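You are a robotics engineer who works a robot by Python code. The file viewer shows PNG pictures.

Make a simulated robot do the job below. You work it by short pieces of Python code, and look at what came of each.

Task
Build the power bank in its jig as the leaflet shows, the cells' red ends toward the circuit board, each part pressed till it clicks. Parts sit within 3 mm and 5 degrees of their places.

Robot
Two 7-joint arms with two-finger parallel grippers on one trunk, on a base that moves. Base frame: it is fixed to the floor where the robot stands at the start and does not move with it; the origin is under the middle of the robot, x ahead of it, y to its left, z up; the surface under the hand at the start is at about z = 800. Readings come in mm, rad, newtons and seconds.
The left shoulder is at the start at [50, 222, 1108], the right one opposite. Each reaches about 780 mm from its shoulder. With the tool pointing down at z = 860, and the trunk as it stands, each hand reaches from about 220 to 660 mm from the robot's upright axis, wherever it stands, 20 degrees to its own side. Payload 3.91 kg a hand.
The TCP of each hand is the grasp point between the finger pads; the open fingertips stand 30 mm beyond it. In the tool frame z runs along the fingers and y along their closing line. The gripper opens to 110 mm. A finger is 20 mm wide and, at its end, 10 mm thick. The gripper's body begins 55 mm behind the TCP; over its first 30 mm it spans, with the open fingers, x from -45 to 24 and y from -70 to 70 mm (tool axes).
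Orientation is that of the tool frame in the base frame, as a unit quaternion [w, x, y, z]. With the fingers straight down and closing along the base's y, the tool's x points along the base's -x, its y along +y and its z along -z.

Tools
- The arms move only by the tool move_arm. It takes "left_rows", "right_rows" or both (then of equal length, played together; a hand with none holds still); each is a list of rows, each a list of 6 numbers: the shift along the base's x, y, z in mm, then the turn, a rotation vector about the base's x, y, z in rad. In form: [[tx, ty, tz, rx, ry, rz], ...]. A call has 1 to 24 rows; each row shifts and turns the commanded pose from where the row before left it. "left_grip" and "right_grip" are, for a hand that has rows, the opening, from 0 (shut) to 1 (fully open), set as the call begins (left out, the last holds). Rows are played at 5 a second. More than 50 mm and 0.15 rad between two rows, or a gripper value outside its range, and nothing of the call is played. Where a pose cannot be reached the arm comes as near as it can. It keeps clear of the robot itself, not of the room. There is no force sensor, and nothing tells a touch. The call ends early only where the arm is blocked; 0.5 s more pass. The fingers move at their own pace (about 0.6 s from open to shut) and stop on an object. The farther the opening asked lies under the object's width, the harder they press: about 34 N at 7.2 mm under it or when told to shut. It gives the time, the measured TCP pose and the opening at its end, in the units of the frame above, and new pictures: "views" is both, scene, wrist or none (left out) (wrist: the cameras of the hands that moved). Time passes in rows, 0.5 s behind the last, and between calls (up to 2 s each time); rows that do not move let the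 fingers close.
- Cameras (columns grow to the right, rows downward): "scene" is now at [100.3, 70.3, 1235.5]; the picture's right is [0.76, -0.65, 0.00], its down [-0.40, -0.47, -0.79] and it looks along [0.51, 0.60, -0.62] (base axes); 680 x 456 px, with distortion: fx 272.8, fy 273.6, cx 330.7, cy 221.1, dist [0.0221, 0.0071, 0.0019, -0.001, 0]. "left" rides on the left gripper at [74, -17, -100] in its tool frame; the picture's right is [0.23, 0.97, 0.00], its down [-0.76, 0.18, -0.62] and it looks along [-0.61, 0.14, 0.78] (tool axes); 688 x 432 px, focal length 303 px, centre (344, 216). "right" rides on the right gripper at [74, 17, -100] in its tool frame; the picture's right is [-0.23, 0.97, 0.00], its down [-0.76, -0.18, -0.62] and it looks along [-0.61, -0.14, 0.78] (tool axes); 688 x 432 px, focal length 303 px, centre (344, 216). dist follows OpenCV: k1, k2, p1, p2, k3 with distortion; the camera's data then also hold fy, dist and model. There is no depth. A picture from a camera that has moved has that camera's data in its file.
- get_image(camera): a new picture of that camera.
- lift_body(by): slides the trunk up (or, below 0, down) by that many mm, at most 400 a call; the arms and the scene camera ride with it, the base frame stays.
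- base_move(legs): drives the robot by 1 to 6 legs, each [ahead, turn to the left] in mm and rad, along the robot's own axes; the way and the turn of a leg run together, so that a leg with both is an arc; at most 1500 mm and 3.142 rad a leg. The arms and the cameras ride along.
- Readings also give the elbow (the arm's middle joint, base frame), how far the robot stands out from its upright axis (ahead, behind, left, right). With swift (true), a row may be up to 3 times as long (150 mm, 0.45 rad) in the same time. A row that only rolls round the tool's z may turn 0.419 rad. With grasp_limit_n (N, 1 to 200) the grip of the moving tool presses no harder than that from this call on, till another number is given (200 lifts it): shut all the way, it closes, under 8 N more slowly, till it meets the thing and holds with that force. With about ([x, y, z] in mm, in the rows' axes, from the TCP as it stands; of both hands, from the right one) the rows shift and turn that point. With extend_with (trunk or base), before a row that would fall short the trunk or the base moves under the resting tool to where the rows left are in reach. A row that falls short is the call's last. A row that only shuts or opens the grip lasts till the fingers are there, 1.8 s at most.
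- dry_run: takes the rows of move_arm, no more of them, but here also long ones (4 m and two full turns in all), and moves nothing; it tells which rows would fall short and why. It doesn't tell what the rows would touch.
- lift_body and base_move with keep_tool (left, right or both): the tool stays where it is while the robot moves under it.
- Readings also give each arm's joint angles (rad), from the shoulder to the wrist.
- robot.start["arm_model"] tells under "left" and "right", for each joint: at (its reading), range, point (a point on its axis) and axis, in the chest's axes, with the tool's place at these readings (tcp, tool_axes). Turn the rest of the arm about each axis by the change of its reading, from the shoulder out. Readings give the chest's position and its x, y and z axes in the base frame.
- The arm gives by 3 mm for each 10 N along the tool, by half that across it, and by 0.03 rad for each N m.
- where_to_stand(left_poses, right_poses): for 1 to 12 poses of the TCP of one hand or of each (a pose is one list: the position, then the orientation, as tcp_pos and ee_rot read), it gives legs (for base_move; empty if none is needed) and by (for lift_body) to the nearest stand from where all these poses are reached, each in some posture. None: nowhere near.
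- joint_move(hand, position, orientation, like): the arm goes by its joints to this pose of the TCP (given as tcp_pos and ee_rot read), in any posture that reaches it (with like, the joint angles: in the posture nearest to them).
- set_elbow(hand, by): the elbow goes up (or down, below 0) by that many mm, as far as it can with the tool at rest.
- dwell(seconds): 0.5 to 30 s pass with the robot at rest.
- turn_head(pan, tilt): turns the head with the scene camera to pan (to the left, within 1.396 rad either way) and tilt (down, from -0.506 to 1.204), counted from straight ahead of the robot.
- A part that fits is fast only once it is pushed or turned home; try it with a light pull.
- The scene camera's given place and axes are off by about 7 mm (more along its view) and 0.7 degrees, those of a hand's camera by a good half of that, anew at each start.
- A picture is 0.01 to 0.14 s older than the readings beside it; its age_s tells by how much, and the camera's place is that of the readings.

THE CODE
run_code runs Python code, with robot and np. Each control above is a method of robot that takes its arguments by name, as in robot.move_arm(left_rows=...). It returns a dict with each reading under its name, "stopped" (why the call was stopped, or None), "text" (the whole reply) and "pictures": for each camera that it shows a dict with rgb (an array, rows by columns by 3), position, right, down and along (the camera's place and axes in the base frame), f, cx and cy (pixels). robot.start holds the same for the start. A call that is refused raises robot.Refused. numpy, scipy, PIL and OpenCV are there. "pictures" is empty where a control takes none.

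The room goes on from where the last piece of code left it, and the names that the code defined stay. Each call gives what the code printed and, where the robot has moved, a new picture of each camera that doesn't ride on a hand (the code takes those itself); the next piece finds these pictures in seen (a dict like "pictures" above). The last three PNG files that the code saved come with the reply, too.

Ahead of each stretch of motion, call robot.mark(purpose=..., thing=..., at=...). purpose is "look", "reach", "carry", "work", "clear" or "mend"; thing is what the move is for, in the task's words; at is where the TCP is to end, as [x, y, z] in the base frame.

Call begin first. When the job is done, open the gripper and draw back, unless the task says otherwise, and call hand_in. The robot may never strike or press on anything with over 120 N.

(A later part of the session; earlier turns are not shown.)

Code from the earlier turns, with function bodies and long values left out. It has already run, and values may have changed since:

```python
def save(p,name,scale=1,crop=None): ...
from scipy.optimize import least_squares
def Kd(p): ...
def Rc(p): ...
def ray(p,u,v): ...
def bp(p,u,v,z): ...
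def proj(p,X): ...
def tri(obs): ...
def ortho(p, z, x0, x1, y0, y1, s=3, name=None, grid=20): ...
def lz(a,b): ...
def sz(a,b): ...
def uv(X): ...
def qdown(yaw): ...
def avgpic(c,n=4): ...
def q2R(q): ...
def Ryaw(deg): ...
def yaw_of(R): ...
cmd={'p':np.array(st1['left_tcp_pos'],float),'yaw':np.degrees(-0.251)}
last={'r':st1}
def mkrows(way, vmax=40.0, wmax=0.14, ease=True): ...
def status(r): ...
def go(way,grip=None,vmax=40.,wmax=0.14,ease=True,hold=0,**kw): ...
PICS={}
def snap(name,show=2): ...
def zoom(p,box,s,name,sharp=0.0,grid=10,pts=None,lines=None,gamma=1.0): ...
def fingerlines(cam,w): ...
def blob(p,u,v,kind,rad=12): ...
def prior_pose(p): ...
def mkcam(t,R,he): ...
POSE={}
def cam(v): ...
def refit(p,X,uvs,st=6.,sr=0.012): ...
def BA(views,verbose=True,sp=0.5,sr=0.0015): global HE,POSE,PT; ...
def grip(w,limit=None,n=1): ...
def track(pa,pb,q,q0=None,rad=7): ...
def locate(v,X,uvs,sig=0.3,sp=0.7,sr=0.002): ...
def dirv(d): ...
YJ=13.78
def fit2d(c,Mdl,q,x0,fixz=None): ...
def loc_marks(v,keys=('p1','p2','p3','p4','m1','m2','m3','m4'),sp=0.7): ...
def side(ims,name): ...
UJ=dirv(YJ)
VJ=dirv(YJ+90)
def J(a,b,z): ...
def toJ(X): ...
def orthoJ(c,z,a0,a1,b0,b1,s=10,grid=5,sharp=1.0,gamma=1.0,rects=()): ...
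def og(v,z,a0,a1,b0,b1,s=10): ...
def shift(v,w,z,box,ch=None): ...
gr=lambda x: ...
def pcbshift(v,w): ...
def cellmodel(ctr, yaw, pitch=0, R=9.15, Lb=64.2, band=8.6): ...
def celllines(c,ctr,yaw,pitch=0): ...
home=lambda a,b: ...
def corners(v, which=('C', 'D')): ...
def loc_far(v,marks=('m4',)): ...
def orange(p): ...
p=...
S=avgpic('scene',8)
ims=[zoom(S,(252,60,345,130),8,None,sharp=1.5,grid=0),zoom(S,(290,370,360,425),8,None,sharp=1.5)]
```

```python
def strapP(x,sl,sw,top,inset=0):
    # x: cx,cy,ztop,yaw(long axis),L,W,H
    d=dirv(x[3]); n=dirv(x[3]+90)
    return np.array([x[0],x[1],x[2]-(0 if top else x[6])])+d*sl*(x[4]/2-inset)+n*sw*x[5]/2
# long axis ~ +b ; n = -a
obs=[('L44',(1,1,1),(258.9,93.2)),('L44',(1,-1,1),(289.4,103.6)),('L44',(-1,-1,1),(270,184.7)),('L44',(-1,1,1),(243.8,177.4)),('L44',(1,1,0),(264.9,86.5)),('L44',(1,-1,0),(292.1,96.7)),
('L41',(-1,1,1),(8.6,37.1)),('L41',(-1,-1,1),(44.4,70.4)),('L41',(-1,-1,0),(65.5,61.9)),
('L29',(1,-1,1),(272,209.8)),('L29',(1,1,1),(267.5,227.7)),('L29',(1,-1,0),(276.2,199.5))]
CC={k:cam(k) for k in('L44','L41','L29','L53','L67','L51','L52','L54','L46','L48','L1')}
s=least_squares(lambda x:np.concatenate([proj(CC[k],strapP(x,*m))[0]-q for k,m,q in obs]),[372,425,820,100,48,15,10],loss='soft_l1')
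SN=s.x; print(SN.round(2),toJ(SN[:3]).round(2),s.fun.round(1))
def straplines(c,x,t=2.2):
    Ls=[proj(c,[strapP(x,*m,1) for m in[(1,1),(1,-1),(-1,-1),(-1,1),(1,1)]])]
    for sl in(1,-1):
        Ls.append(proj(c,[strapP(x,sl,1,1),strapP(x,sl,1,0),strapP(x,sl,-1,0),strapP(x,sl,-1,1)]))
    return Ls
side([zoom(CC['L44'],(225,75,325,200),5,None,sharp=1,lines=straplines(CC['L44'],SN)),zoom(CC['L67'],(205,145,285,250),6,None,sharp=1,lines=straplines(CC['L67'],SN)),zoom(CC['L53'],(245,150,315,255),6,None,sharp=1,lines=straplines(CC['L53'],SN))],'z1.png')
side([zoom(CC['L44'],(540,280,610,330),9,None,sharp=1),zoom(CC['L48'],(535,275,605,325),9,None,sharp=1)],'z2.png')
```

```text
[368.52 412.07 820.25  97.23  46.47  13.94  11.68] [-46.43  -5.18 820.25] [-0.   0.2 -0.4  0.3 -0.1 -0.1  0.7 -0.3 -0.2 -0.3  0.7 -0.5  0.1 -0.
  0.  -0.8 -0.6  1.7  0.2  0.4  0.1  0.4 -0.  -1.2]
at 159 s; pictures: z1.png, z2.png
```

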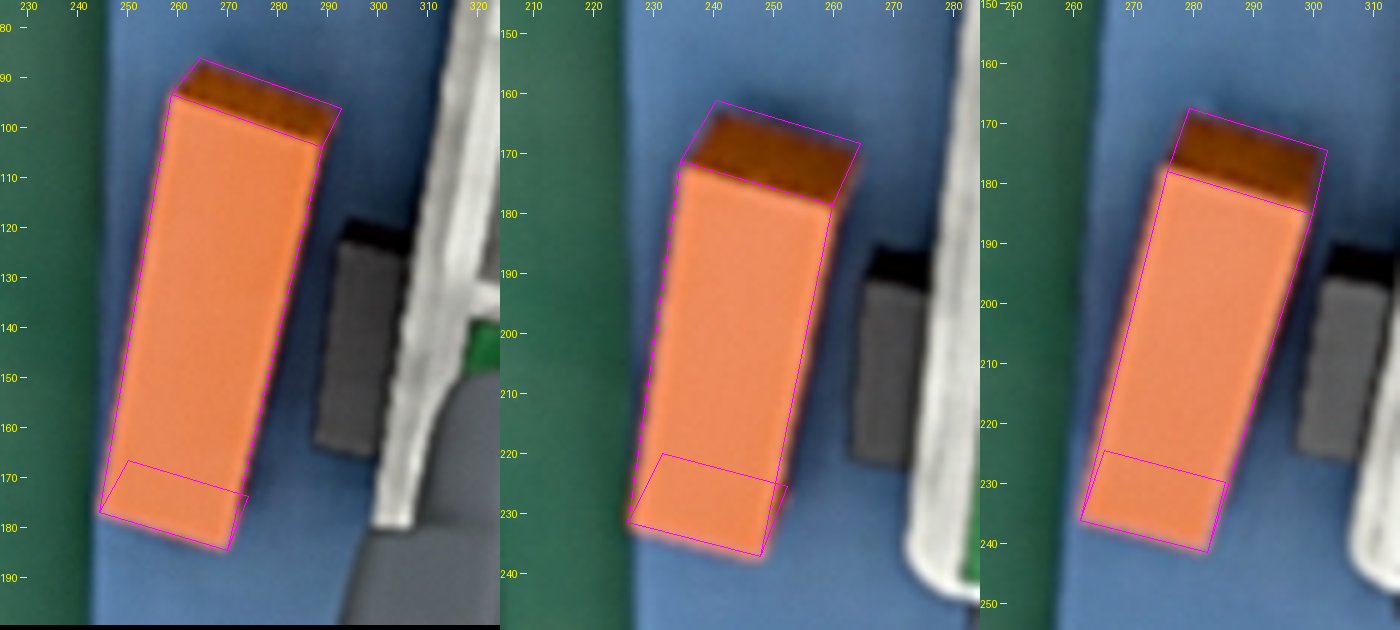

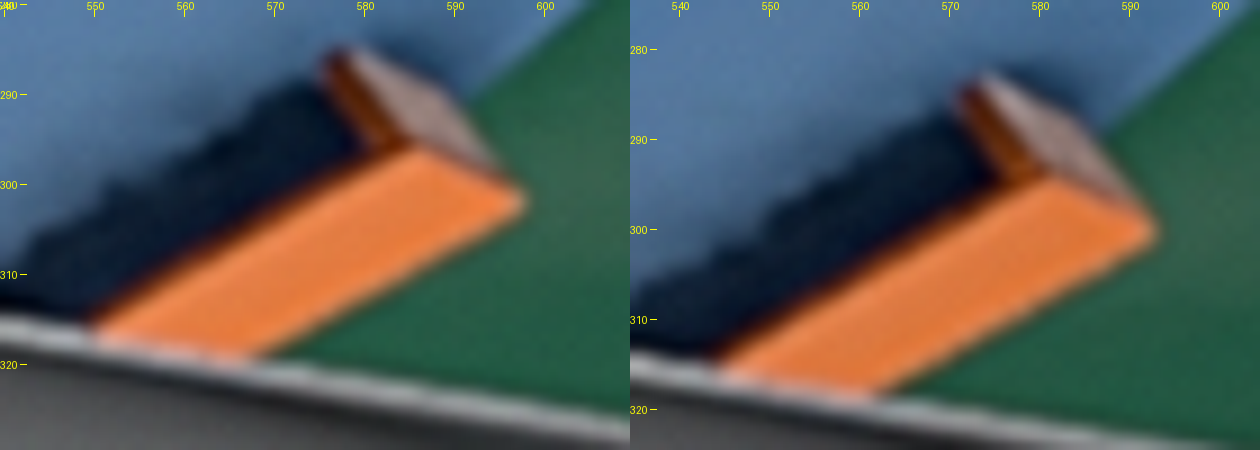

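```python
for i in range(5,51):
    k='L%d'%i; p=PICS[k]; r=p['r']
    print(k,'cmd',toJ(p['cmd'][0]).round(1),'tcp z',r['left_tcp_pos'][2],'pose',toJ(POSE[k][0]).round(1),'w',r['left_grip_width'])
side([zoom(PICS[k],(290,100,470,240),3.6,None,sharp=1) for k in('L8','L9')],'z1.png')
side([zoom(PICS[k],(290,100,470,240),3.6,None,sharp=1) for k in('L33','L38')],'z2.png')
zoom(S,(252,0,445,125),7,'z3.png',sharp=1.5,grid=0)
```

```text
L5 cmd [ 39.4 -92.1 843.5] tcp z 842.8 pose [ 39.4 -91.5 843.1] w 25.8
L6 cmd [ 39.3 -92.4 841. ] tcp z 842.6 pose [ 38.9 -92.1 842.7] w 12.9
L7 cmd [ -1.  -19.9 868. ] tcp z 868.0 pose [ -1.3 -19.6 869.1] w 12.8
L8 cmd [-8.000e-01 -2.150e+01  8.615e+02] tcp z 862.7 pose [ -1.3 -20.3 863.2] w 12.8
L9 cmd [-4.000e-01 -2.230e+01  8.545e+02] tcp z 856.2 pose [ -0.9 -21.5 856.4] w 12.8
L10 cmd [-4.000e-01 -2.230e+01  8.465e+02] tcp z 854.7 pose [ -1.2 -21.8 855.8] w 12.9
L11 cmd [-7.000e-01 -2.230e+01  8.583e+02] tcp z 858.8 pose [ -0.9 -21.4 859.2] w 12.8
L12 cmd [-6.00e-01 -2.25e+01  8.70e+02] tcp z 870.4 pose [ -1.3 -21.4 871.2] w 12.8
L13 cmd [-5.00e-01 -2.23e+01  8.44e+02] tcp z 855.1 pose [ -1.2 -21.8 855.5] w 12.9
L14 cmd [-6.000e-01 -2.240e+01  8.578e+02] tcp z 858.4 pose [ -1.5 -21.3 858.6] w 12.8
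L15 cmd [-5.00e-01 -2.23e+01  8.47e+02] tcp z 854.7 pose [ -1.1 -21.6 855.7] w 12.9
L16 cmd [-5.000e-01 -2.230e+01  8.563e+02] tcp z 857.1 pose [-8.000e-01 -2.130e+01  8.577e+02] w 12.8
L17 cmd [-5.00e-01 -2.23e+01  8.70e+02] tcp z 870.9 pose [ -1.  -21.2 871.8] w 13.4
L18 cmd [-5.000e-01 -2.240e+01  8.465e+02] tcp z 855.1 pose [ -1.1 -21.7 855.5] w 13.2
L19 cmd [-5.000e-01 -2.240e+01  8.566e+02] tcp z 856.6 pose [-7.000e-01 -2.130e+01  8.571e+02] w 13.4
L20 cmd [-5.000e-01 -2.240e+01  8.592e+02] tcp z 859.9 pose [ -1.  -21.2 860.4] w 13.4
L21 cmd [-6.00e-01 -2.25e+01  8.66e+02] tcp z 866.4 pose [ -1.9 -21.6 866.8] w 13.4
L22 cmd [-3.000e-01 -2.200e+01  8.558e+02] tcp z 856.4 pose [-7.000e-01 -2.100e+01  8.568e+02] w 21.2
L23 cmd [-3.00e-01 -2.20e+01  8.41e+02] tcp z 853.7 pose [ -1.2 -21.9 854.1] w 21.6
L24 cmd [-3.000e-01 -2.200e+01  8.552e+02] tcp z 854.7 pose [-8.000e-01 -2.040e+01  8.563e+02] w 15.5
L25 cmd [-3.000e-01 -2.200e+01  8.576e+02] tcp z 857.3 pose [-8.000e-01 -2.080e+01  8.584e+02] w 13.3
L26 cmd [-4.000e-01 -2.240e+01  8.527e+02] tcp z 856.4 pose [ -1.  -21.6 856.4] w 12.9
L27 cmd [-4.000e-01 -2.240e+01  8.576e+02] tcp z 857.7 pose [-8.000e-01 -2.130e+01  8.587e+02] w 13.2
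L28 cmd [-4.000e-01 -2.240e+01  8.559e+02] tcp z 856.2 pose [-8.00e-01 -2.14e+01  8.57e+02] w 19.2
L29 cmd [ 3.00e-01 -2.15e+01  8.53e+02] tcp z 858.5 pose [ 1.000e-01 -2.110e+01  8.588e+02] w 0.0
L30 cmd [-4.00e-01 -2.11e+01  8.56e+02] tcp z 856.2 pose [-6.000e-01 -1.990e+01  8.569e+02] w 20.1
L31 cmd [-4.00e-01 -2.11e+01  8.56e+02] tcp z 856.3 pose [-7.000e-01 -2.070e+01  8.571e+02] w 13.2
L32 cmd [-4.000e-01 -2.210e+01  8.556e+02] tcp z 855.9 pose [-4.00e-01 -2.14e+01  8.57e+02] w 12.4
L33 cmd [-4.00e-01 -2.22e+01  8.66e+02] tcp z 865.5 pose [ -1.3 -21.9 866.5] w 12.4
L34 cmd [ 2.00e-01 -2.16e+01  8.53e+02] tcp z 854.6 pose [-3.000e-01 -2.100e+01  8.564e+02] w 12.4
L35 cmd [ 2.00e-01 -2.16e+01  8.35e+02] tcp z 853.8 pose [-7.000e-01 -2.170e+01  8.545e+02] w 12.4
L36 cmd [ 2.000e-01 -2.160e+01  8.545e+02] tcp z 855.4 pose [-2.000e-01 -2.050e+01  8.563e+02] w 12.4
L37 cmd [ 2.000e-01 -2.160e+01  8.561e+02] tcp z 855.9 pose [-2.000e-01 -2.050e+01  8.567e+02] w 12.4
L38 cmd [-1.00e-01 -2.21e+01  8.64e+02] tcp z 863.4 pose [-5.000e-01 -2.150e+01  8.651e+02] w 12.5
L39 cmd [ -0.  -21.4 855.8] tcp z 855.7 pose [-1.00e-01 -2.05e+01  8.57e+02] w 18.9
L40 cmd [ 2.000e-01 -3.600e+00  8.475e+02] tcp z 855.8 pose [ 4.000e-01 -3.400e+00  8.563e+02] w 0.0
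L41 cmd [ 72.9  49.6 860. ] tcp z 860.9 pose [ 73.3  49.6 860.8] w 36.1
L42 cmd [ 72.8  48.7 841.6] tcp z 840.8 pose [ 72.5  49.1 841.6] w 31.2
L43 cmd [ 72.8  48.7 841.6] tcp z 840.8 pose [ 72.5  49.4 842. ] w 21.6
L44 cmd [ 3.00e-01 -4.30e+00  8.65e+02] tcp z 863.1 pose [-2.000e-01 -4.200e+00  8.652e+02] w 21.3
L45 cmd [ -0.   -3.3 857.5] tcp z 857.0 pose [ 2.000e-01 -2.900e+00  8.583e+02] w 21.3
L46 cmd [-4.000e-01 -3.500e+00  8.552e+02] tcp z 857.6 pose [ 1.00e-01 -2.80e+00  8.58e+02] w 21.3
L47 cmd [-4.000e-01 -3.500e+00  8.552e+02] tcp z 857.6 pose [ 2.000e-01 -3.100e+00  8.579e+02] w 27.1
L48 cmd [-4.00e-01 -3.50e+00  8.68e+02] tcp z 867.2 pose [-3.000e-01 -2.300e+00  8.692e+02] w 29.0
L49 cmd [-1.000e-01 -4.200e+00  8.615e+02] tcp z 861.0 pose [ 6.000e-01 -3.300e+00  8.627e+02] w 0.1
L50 cmd [-1.00e-01 -4.20e+00  8.53e+02] tcp z 860.5 pose [ 6.000e-01 -3.900e+00  8.611e+02] w 0.1
at 159 s; pictures: z1.png, z2.png, z3.png
```

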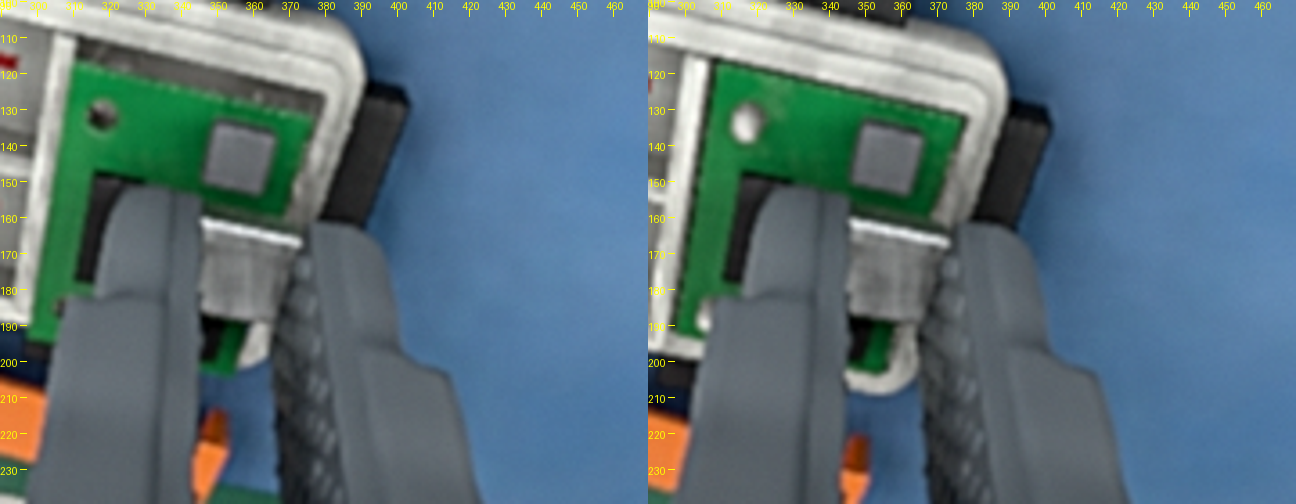

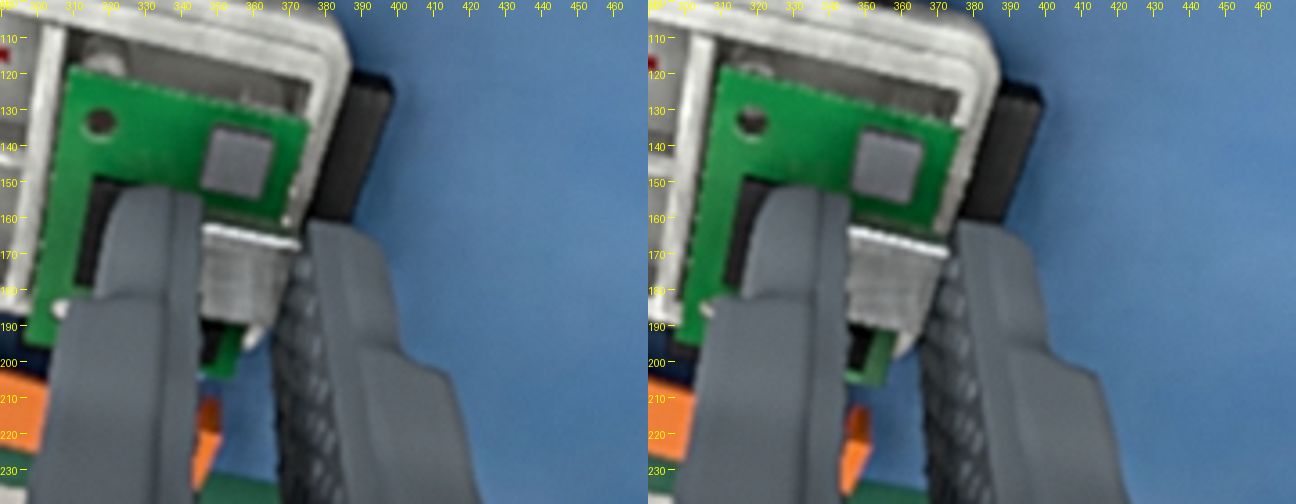

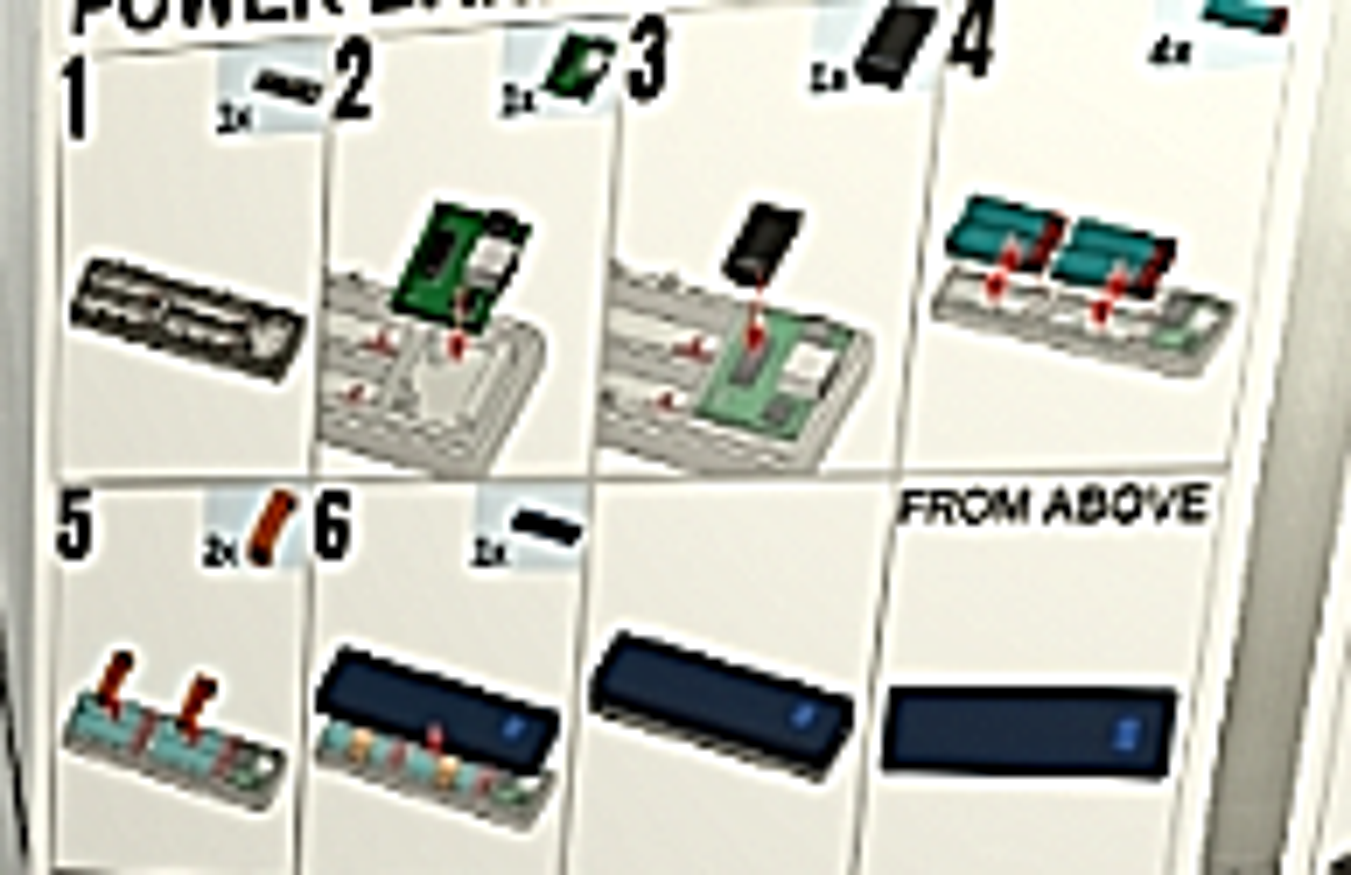

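```python
p0=cmd['p'].copy()
hv=np.array([SN[0]-0.3,SN[1]-0.3,860.]); yw=SN[3]-90
robot.mark(purpose='clear',thing='cell',at=[p0[0],p0[1],868])
go([(np.r_[p0[:2],868],cmd['yaw'])],vmax=10)
robot.mark(purpose='reach',thing='strap',at=[hv[0],hv[1],845])
mid=(p0+hv)/2; mid[2]=886
go([(mid,(cmd['yaw']+yw)/2),(hv+[0,0,14],yw-1),(hv,yw)],grip=60,grasp_limit_n=200)
v=snap('L85',2)
```

```text
t 159.5 cmd [395.5 541.1 868. ] -76.2 | tcp [396.1 541.8 867.9] err [ 0.6  0.7 -0.1] roterr deg [-0.16 -0.02  0.03] grip 0.1 stopped None
   q [-0.637, 1.211, 0.614, 2.239, 1.314, -1.702, -0.641] elbow [164.2, 707.8, 1027.5] chest z 1108.4
t 162.5 cmd [368.2 411.8 860. ] 7.2 | tcp [368.9 412.5 858.8] err [ 0.7  0.7 -1.2] roterr deg [ 0.01 -0.11  0.11] grip 60.1 stopped None
   q [-0.803, 2.002, 0.436, 2.429, 1.454, -1.079, 1.522] elbow [304.5, 657.3, 1187.2] chest z 1108.7
at 163 s; pictures: scene, L85.png
```

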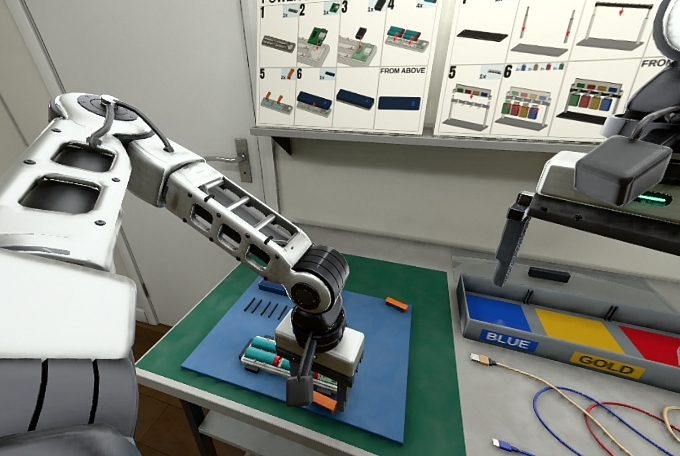

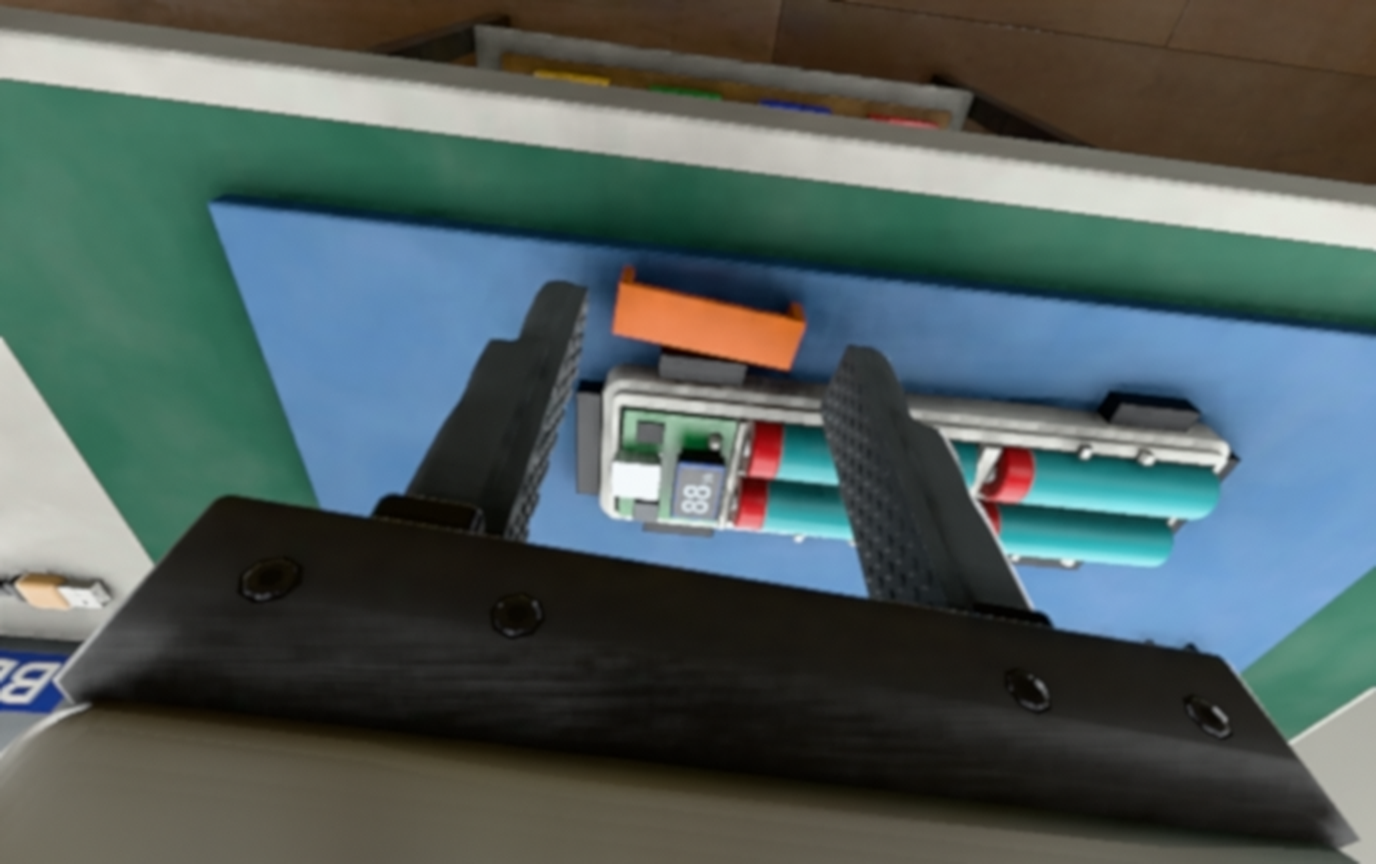

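```python
POSE['L85']=prior_pose(PICS['L85']); c=cam('L85'); print(POSE['L85'][0],yaw_of(POSE['L85'][1]))
lip=proj(c,[J(-20.7,-27.2,820.7),J(20.7,-27.2,820.7),J(20.7,145.9,820.7),J(-20.7,145.9,820.7),J(-20.7,-27.2,820.7)])
zoom(c,(280,120,430,280),7,'z1.png',sharp=1,lines=straplines(c,SN)+[(lip,(255,255,0))],pts=proj(c,[PT['pin1'],PT['post1']]))
zoom(c,(460,180,640,300),7,'z2.png',sharp=1,lines=[(lip,(255,255,0))]+celllines(c,J(-11.2,113.4,820),YJ-90)+celllines(c,J(11.2,113.4,820),YJ-90))
```

```text
[369.24859818 412.5398788  859.5031572 ] 7.340751761331884
at 163 s; pictures: z1.png, z2.png
```

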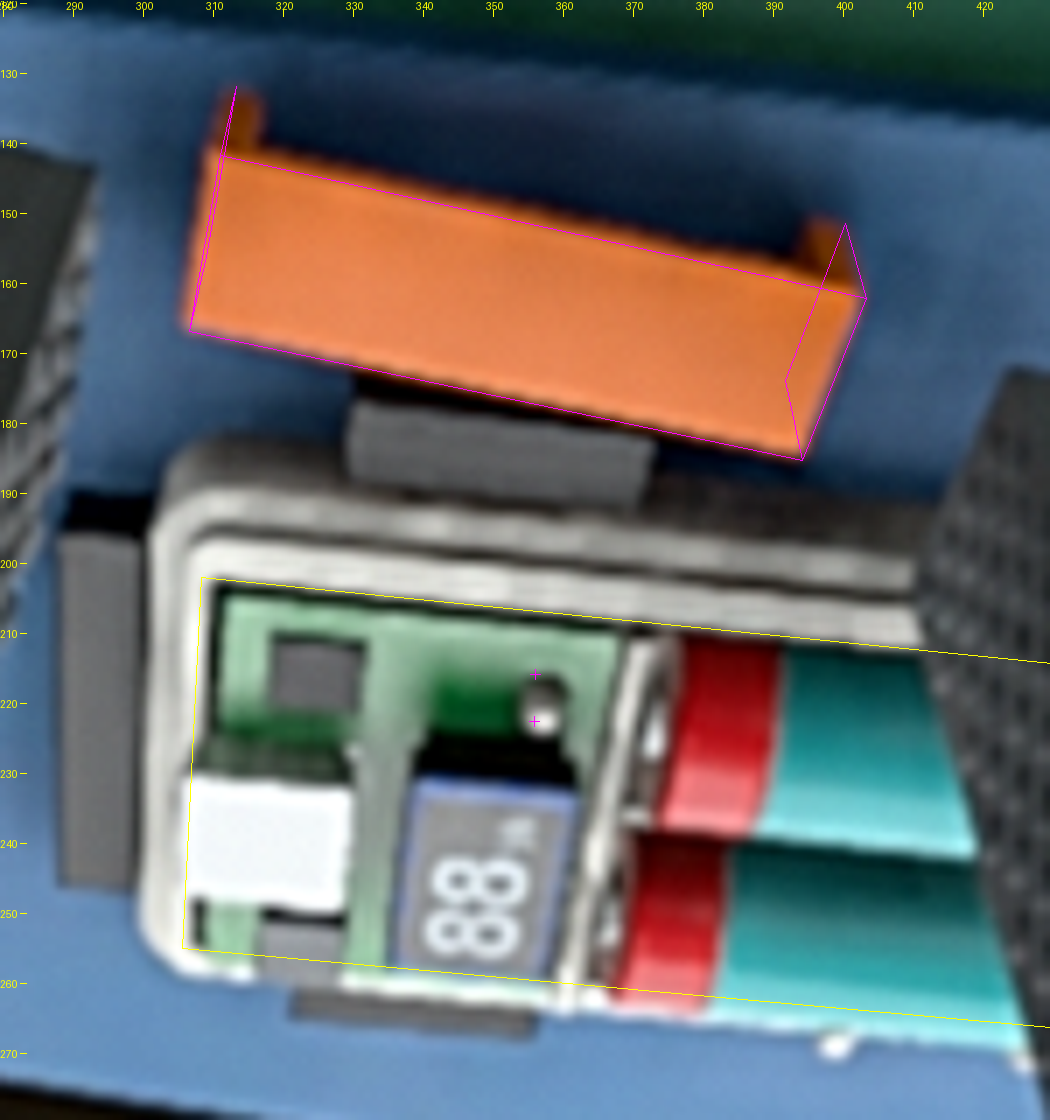

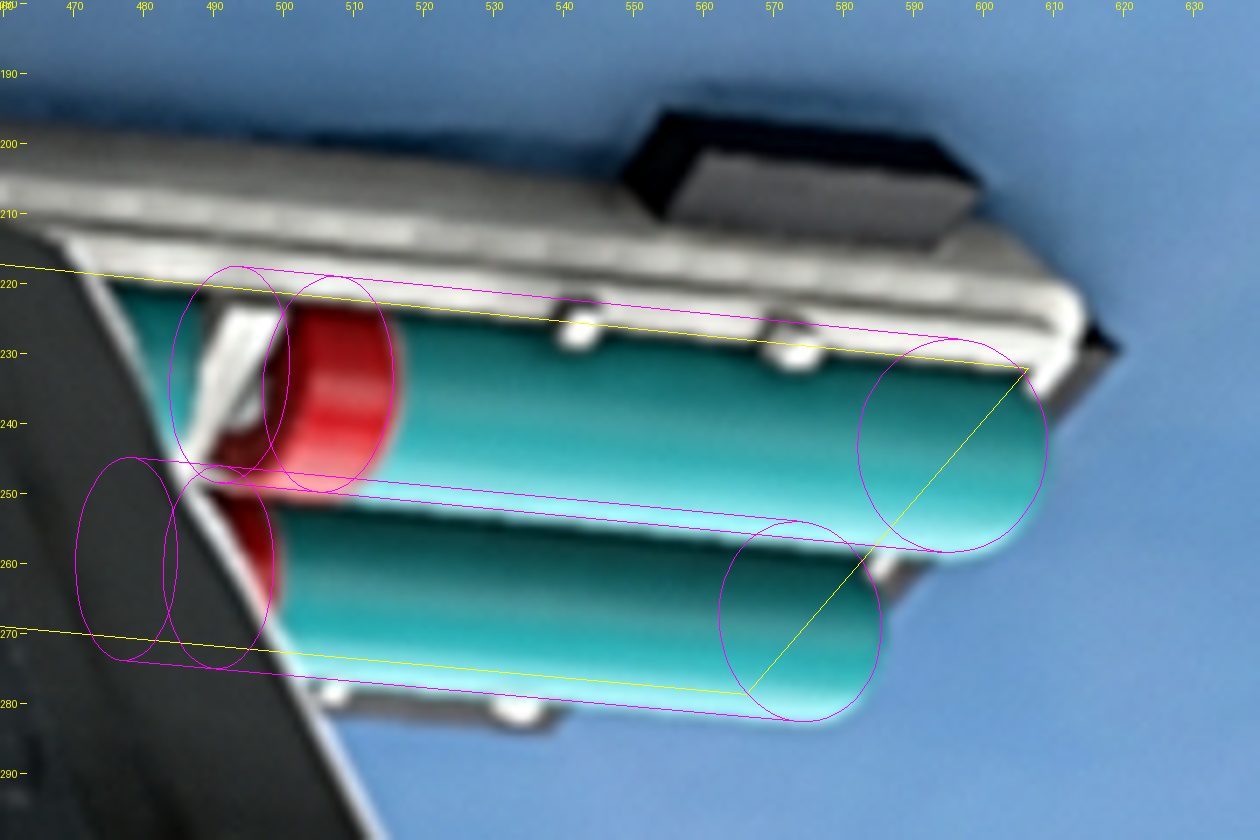

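```python
p=cmd['p']+[-0.9,-0.6,0]; p[2]=845.6
go([(p,cmd['yaw'])],vmax=9,grip=54)
r=grip(0,20)
v=snap('L86',0)
POSE['L86']=prior_pose(v); c=cam('L86'); print(POSE['L86'][0],yaw_of(POSE['L86'][1]))
zoom(c,(280,120,430,280),7,'z1.png',sharp=1,lines=straplines(c,SN)+[(proj(c,[J(-20.7,-27.2,820.7),J(20.7,-27.2,820.7),J(20.7,145.9,820.7),J(-20.7,145.9,820.7),J(-20.7,-27.2,820.7)]),(255,255,0))],pts=proj(c,[PT['pin1'],PT['post1']]))
```

```text
t 163.5 cmd [367.3 411.2 845.6] 7.2 | tcp [368.3 411.6 844.9] err [ 1.   0.4 -0.7] roterr deg [0.   0.   0.11] grip 53.9 stopped None
   q [-0.881, 2.012, 0.452, 2.416, 1.395, -1.049, 1.548] elbow [313.2, 655.0, 1186.3] chest z 1110.5
t 164.4 cmd [367.3 411.2 845.6] 7.2 | tcp [368.3 411.6 845. ] err [ 1.   0.4 -0.6] roterr deg [ 0.01 -0.11  0.11] grip 46.7 stopped None
   q [-0.881, 2.011, 0.452, 2.416, 1.395, -1.049, 1.548] elbow [314.5, 655.6, 1181.8] chest z 1110.5
[368.31645604 411.78719399 845.87765315] 7.243571839124151
at 164 s; pictures: scene, z1.png
```

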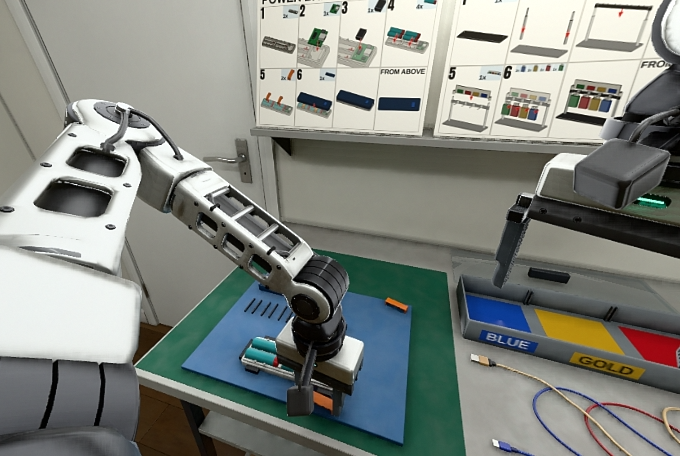

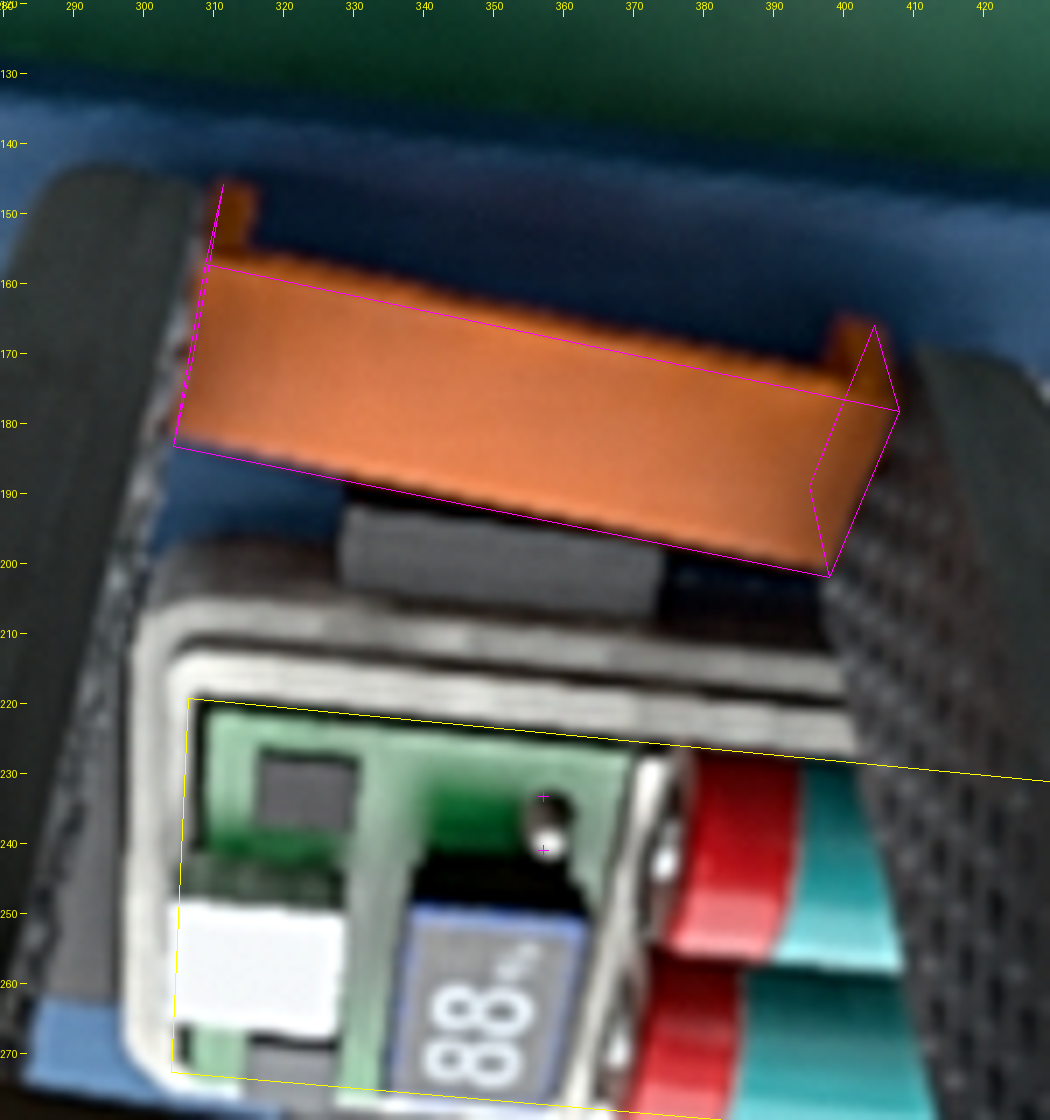

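```python
assert 45<last['r']['left_grip_width']<48
p0=cmd['p'].copy(); tg=J(0,40.7,867)+np.array([-0.5,-0.4,0])
robot.mark(purpose='carry',thing='strap',at=[tg[0],tg[1],857])
mid=(p0+tg)/2; mid[2]=881
go([(p0+[0,0,26],cmd['yaw']-1),(mid,(cmd['yaw']+YJ-90)/2),(tg+[0,0,9],YJ-89),(tg,YJ-90)])
v=snap('L87',2)
```

```text
t 167.7 cmd [402.2 467.3 867. ] -76.2 | tcp [401.3 468.  867.2] err [-0.9  0.7  0.2] roterr deg [-0.07 -0.09  0.03] grip 46.7 stopped None
   q [-0.571, 1.735, 0.3, 2.299, 1.489, -1.271, -0.271] elbow [248.5, 698.4, 1143.5] chest z 1106.8
at 168 s; pictures: scene, L87.png
```

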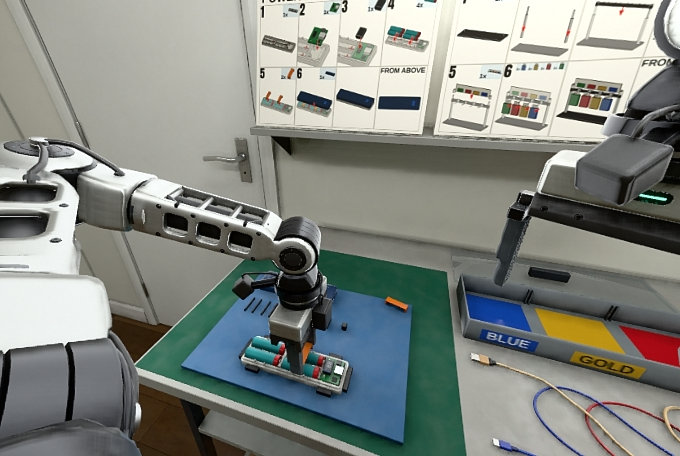

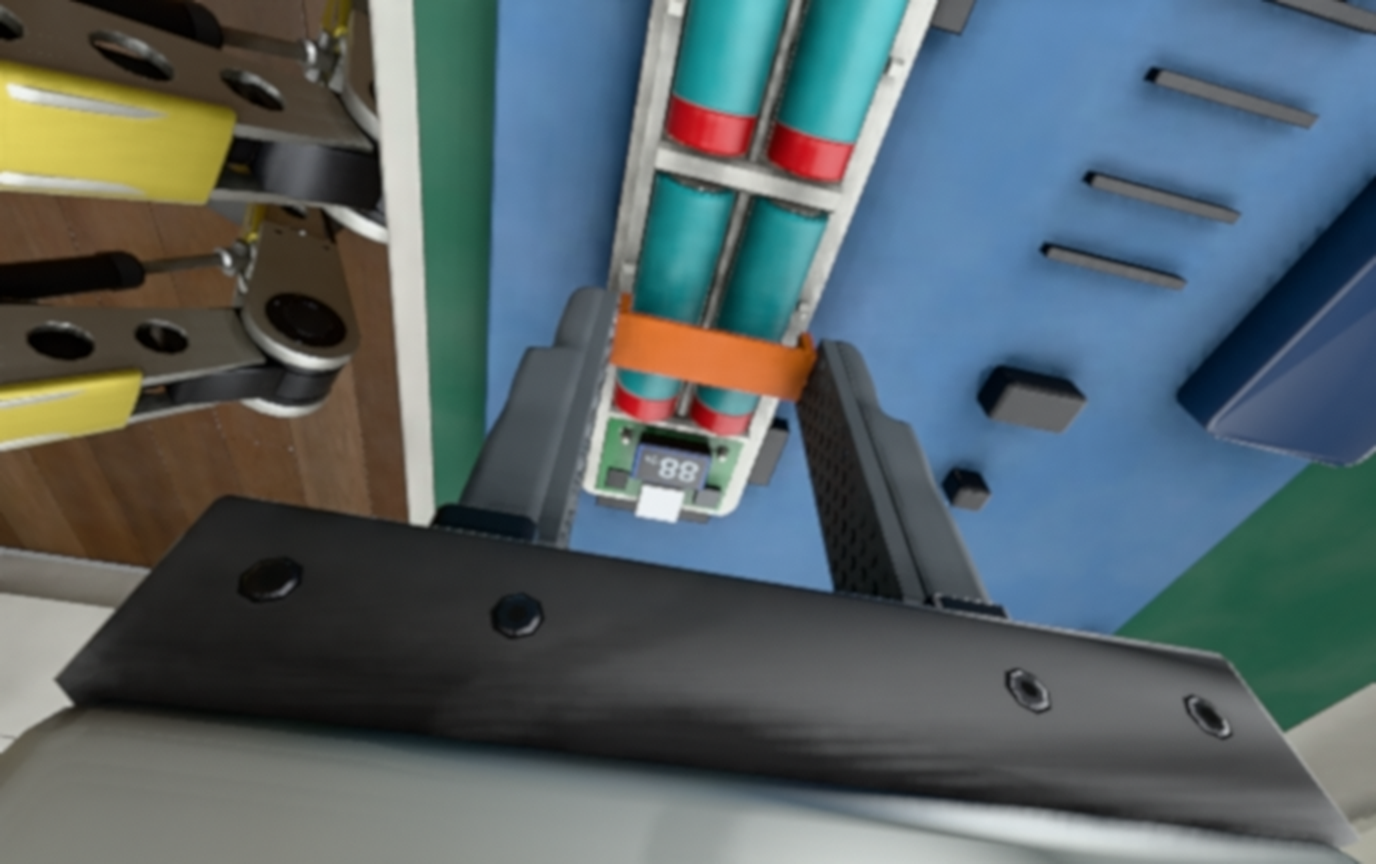

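```python
POSE['L87']=prior_pose(PICS['L87']); c=cam('L87'); t,R=POSE['L87']; yw=yaw_of(R); print(toJ(t),yw)
def studlines(c):
    Ls=[]
    for b in(32.2,50,104.2,121.8):
        for s in(-1,1):
            for z in(820.7,824.3):
                Ls.append((proj(c,[J(s*20.9,b-1.2,z),J(s*23.3,b-1.2,z),J(s*23.3,b+1.2,z),J(s*20.9,b+1.2,z),J(s*20.9,b-1.2,z)]),(255,255,0) if z>822 else (0,0,255)))
    Ls.append((proj(c,[J(-20.7,-27.2,820.7),J(20.7,-27.2,820.7),J(20.7,145.9,820.7),J(-20.7,145.9,820.7),J(-20.7,-27.2,820.7)]),(255,255,0)))
    return Ls
def inhand(t,yw,off=-0.4,dz=-25.4): 
    q=t+off*dirv(yw); return np.array([q[0],q[1],t[2]+dz,yw+90,46.7,14,11.2])
zoom(c,(285,110,425,270),7,'z1.png',sharp=1,lines=straplines(c,inhand(t,yw))+studlines(c),pts=proj(c,[PT['pin1'],PT['pin2']]))
zoom(c,(300,0,480,130),7,'z2.png',sharp=1,lines=studlines(c))
```

```text
[-2.2000e-01  4.0980e+01  8.6699e+02] -76.19052422499068
at 168 s; pictures: z1.png, z2.png
```

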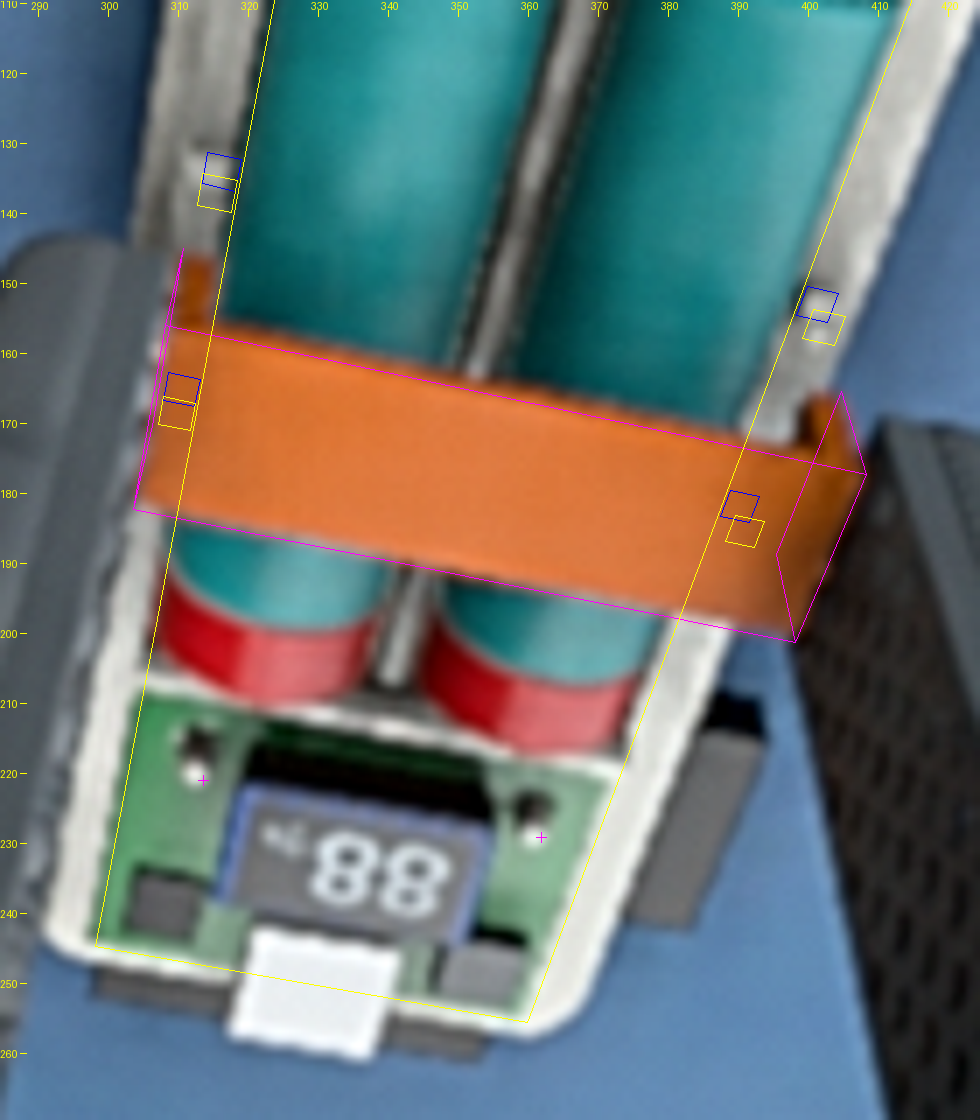

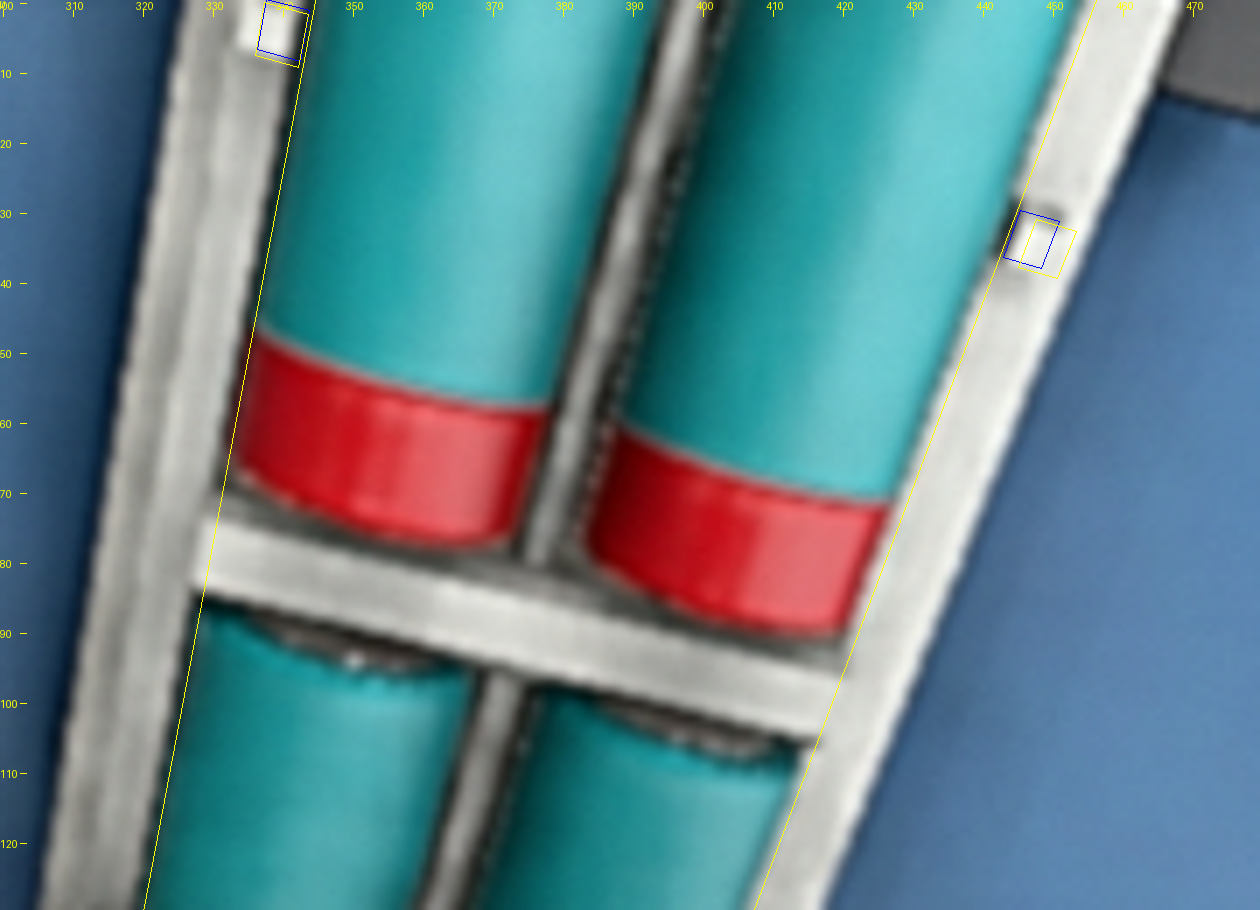

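```python
p=cmd['p']-0.4*UJ+0.1*VJ; p[2]=857.5
go([(p,cmd['yaw'])],vmax=4)
v=snap('L88',0)
def chk(n,box=(285,110,425,270),off=-0.4,dz=-25.4):
    POSE[n]=prior_pose(PICS[n]); c=cam(n)
    q=track(PICS['L87'],PICS[n],[(312.5,220),(360.7,228.3)],proj(c,[PT['pin1'],PT['pin2']])) 
    print('pins',q.round(1).tolist())
    locate(n,[PT['pin1'],PT['pin2']],q,0.3); c=cam(n); t,R=POSE[n]; yw=yaw_of(R); print(toJ(t).round(2),yw)
    return zoom(c,box,7,None,sharp=1,lines=straplines(c,inhand(t,yw,off,dz))+studlines(c),pts=proj(c,[PT['pin1'],PT['pin2']]))
chk('L88').save('z1.png')
```

```text
t 168.5 cmd [401.8 467.3 857.5] -76.2 | tcp [403.1 467.4 857.3] err [ 1.3  0.1 -0.2] roterr deg [0.16 0.02 0.03] grip 46.7 stopped None
   q [-0.607, 1.754, 0.293, 2.292, 1.471, -1.23, -0.262] elbow [255.4, 697.2, 1144.9] chest z 1106.9
pins [[312.2, 229.9], [361.5, 238.6]]
L88 tcp [402.7  467.85 858.97] -cmd [0.92 0.57 1.47] roterr [0.1  0.04 0.1 ] shift [-0.38  0.07  0.46] rms 0.34
[5.0000e-02 4.0860e+01 8.5897e+02] -76.12073971839514
at 168 s; pictures: scene, z1.png
```

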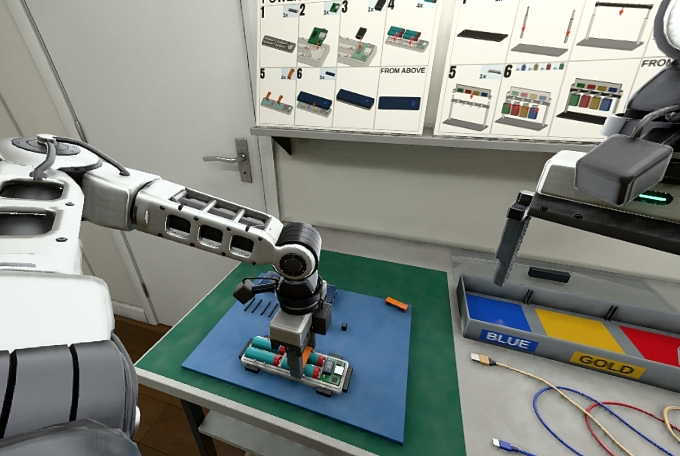

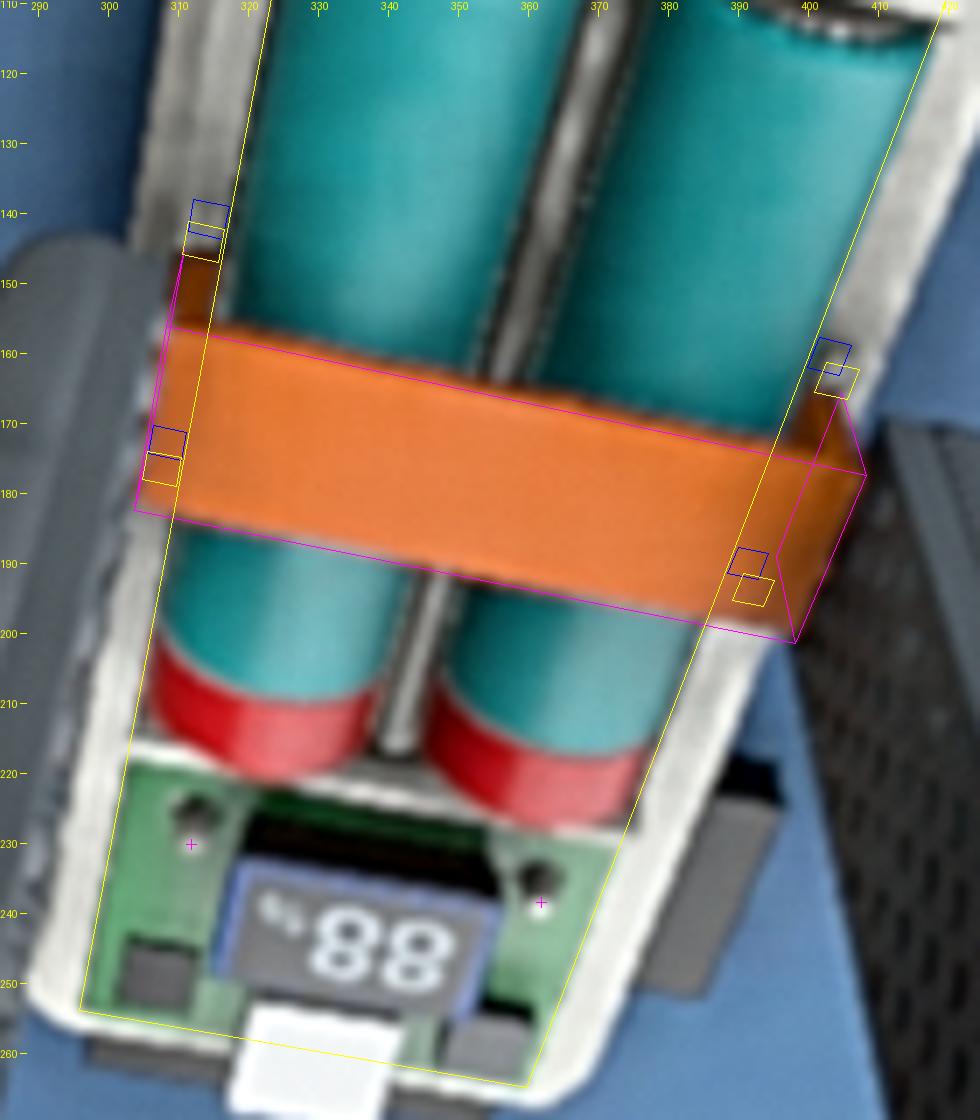

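```python
p=cmd['p'].copy(); p[2]=849.5
robot.mark(purpose='work',thing='strap',at=[p[0],p[1],856])
go([(p,cmd['yaw'])],vmax=2.2,hold=1,grasp_limit_n=35,grip=0)
v=snap('L89',0)
chk('L89').save('z1.png')
```

```text
t 169.6 cmd [401.8 467.3 849.5] -76.2 | tcp [401.9 467.5 856.1] err [0.1 0.2 6.6] roterr deg [ 0.48  0.06 -0.06] grip 46.4 stopped None
   q [-0.628, 1.782, 0.298, 2.286, 1.473, -1.211, -0.25] elbow [258.3, 691.3, 1150.8] chest z 1107.5
pins [[312.1, 231.7], [362.0, 240.3]]
L89 tcp [402.6  467.41 857.49] -cmd [0.83 0.13 7.99] roterr [0.47 0.01 0.05] shift [ 0.84 -0.1   0.93] rms 0.24
[-1.5000e-01  4.0460e+01  8.5749e+02] -76.1682120022978
at 170 s; pictures: scene, z1.png
```

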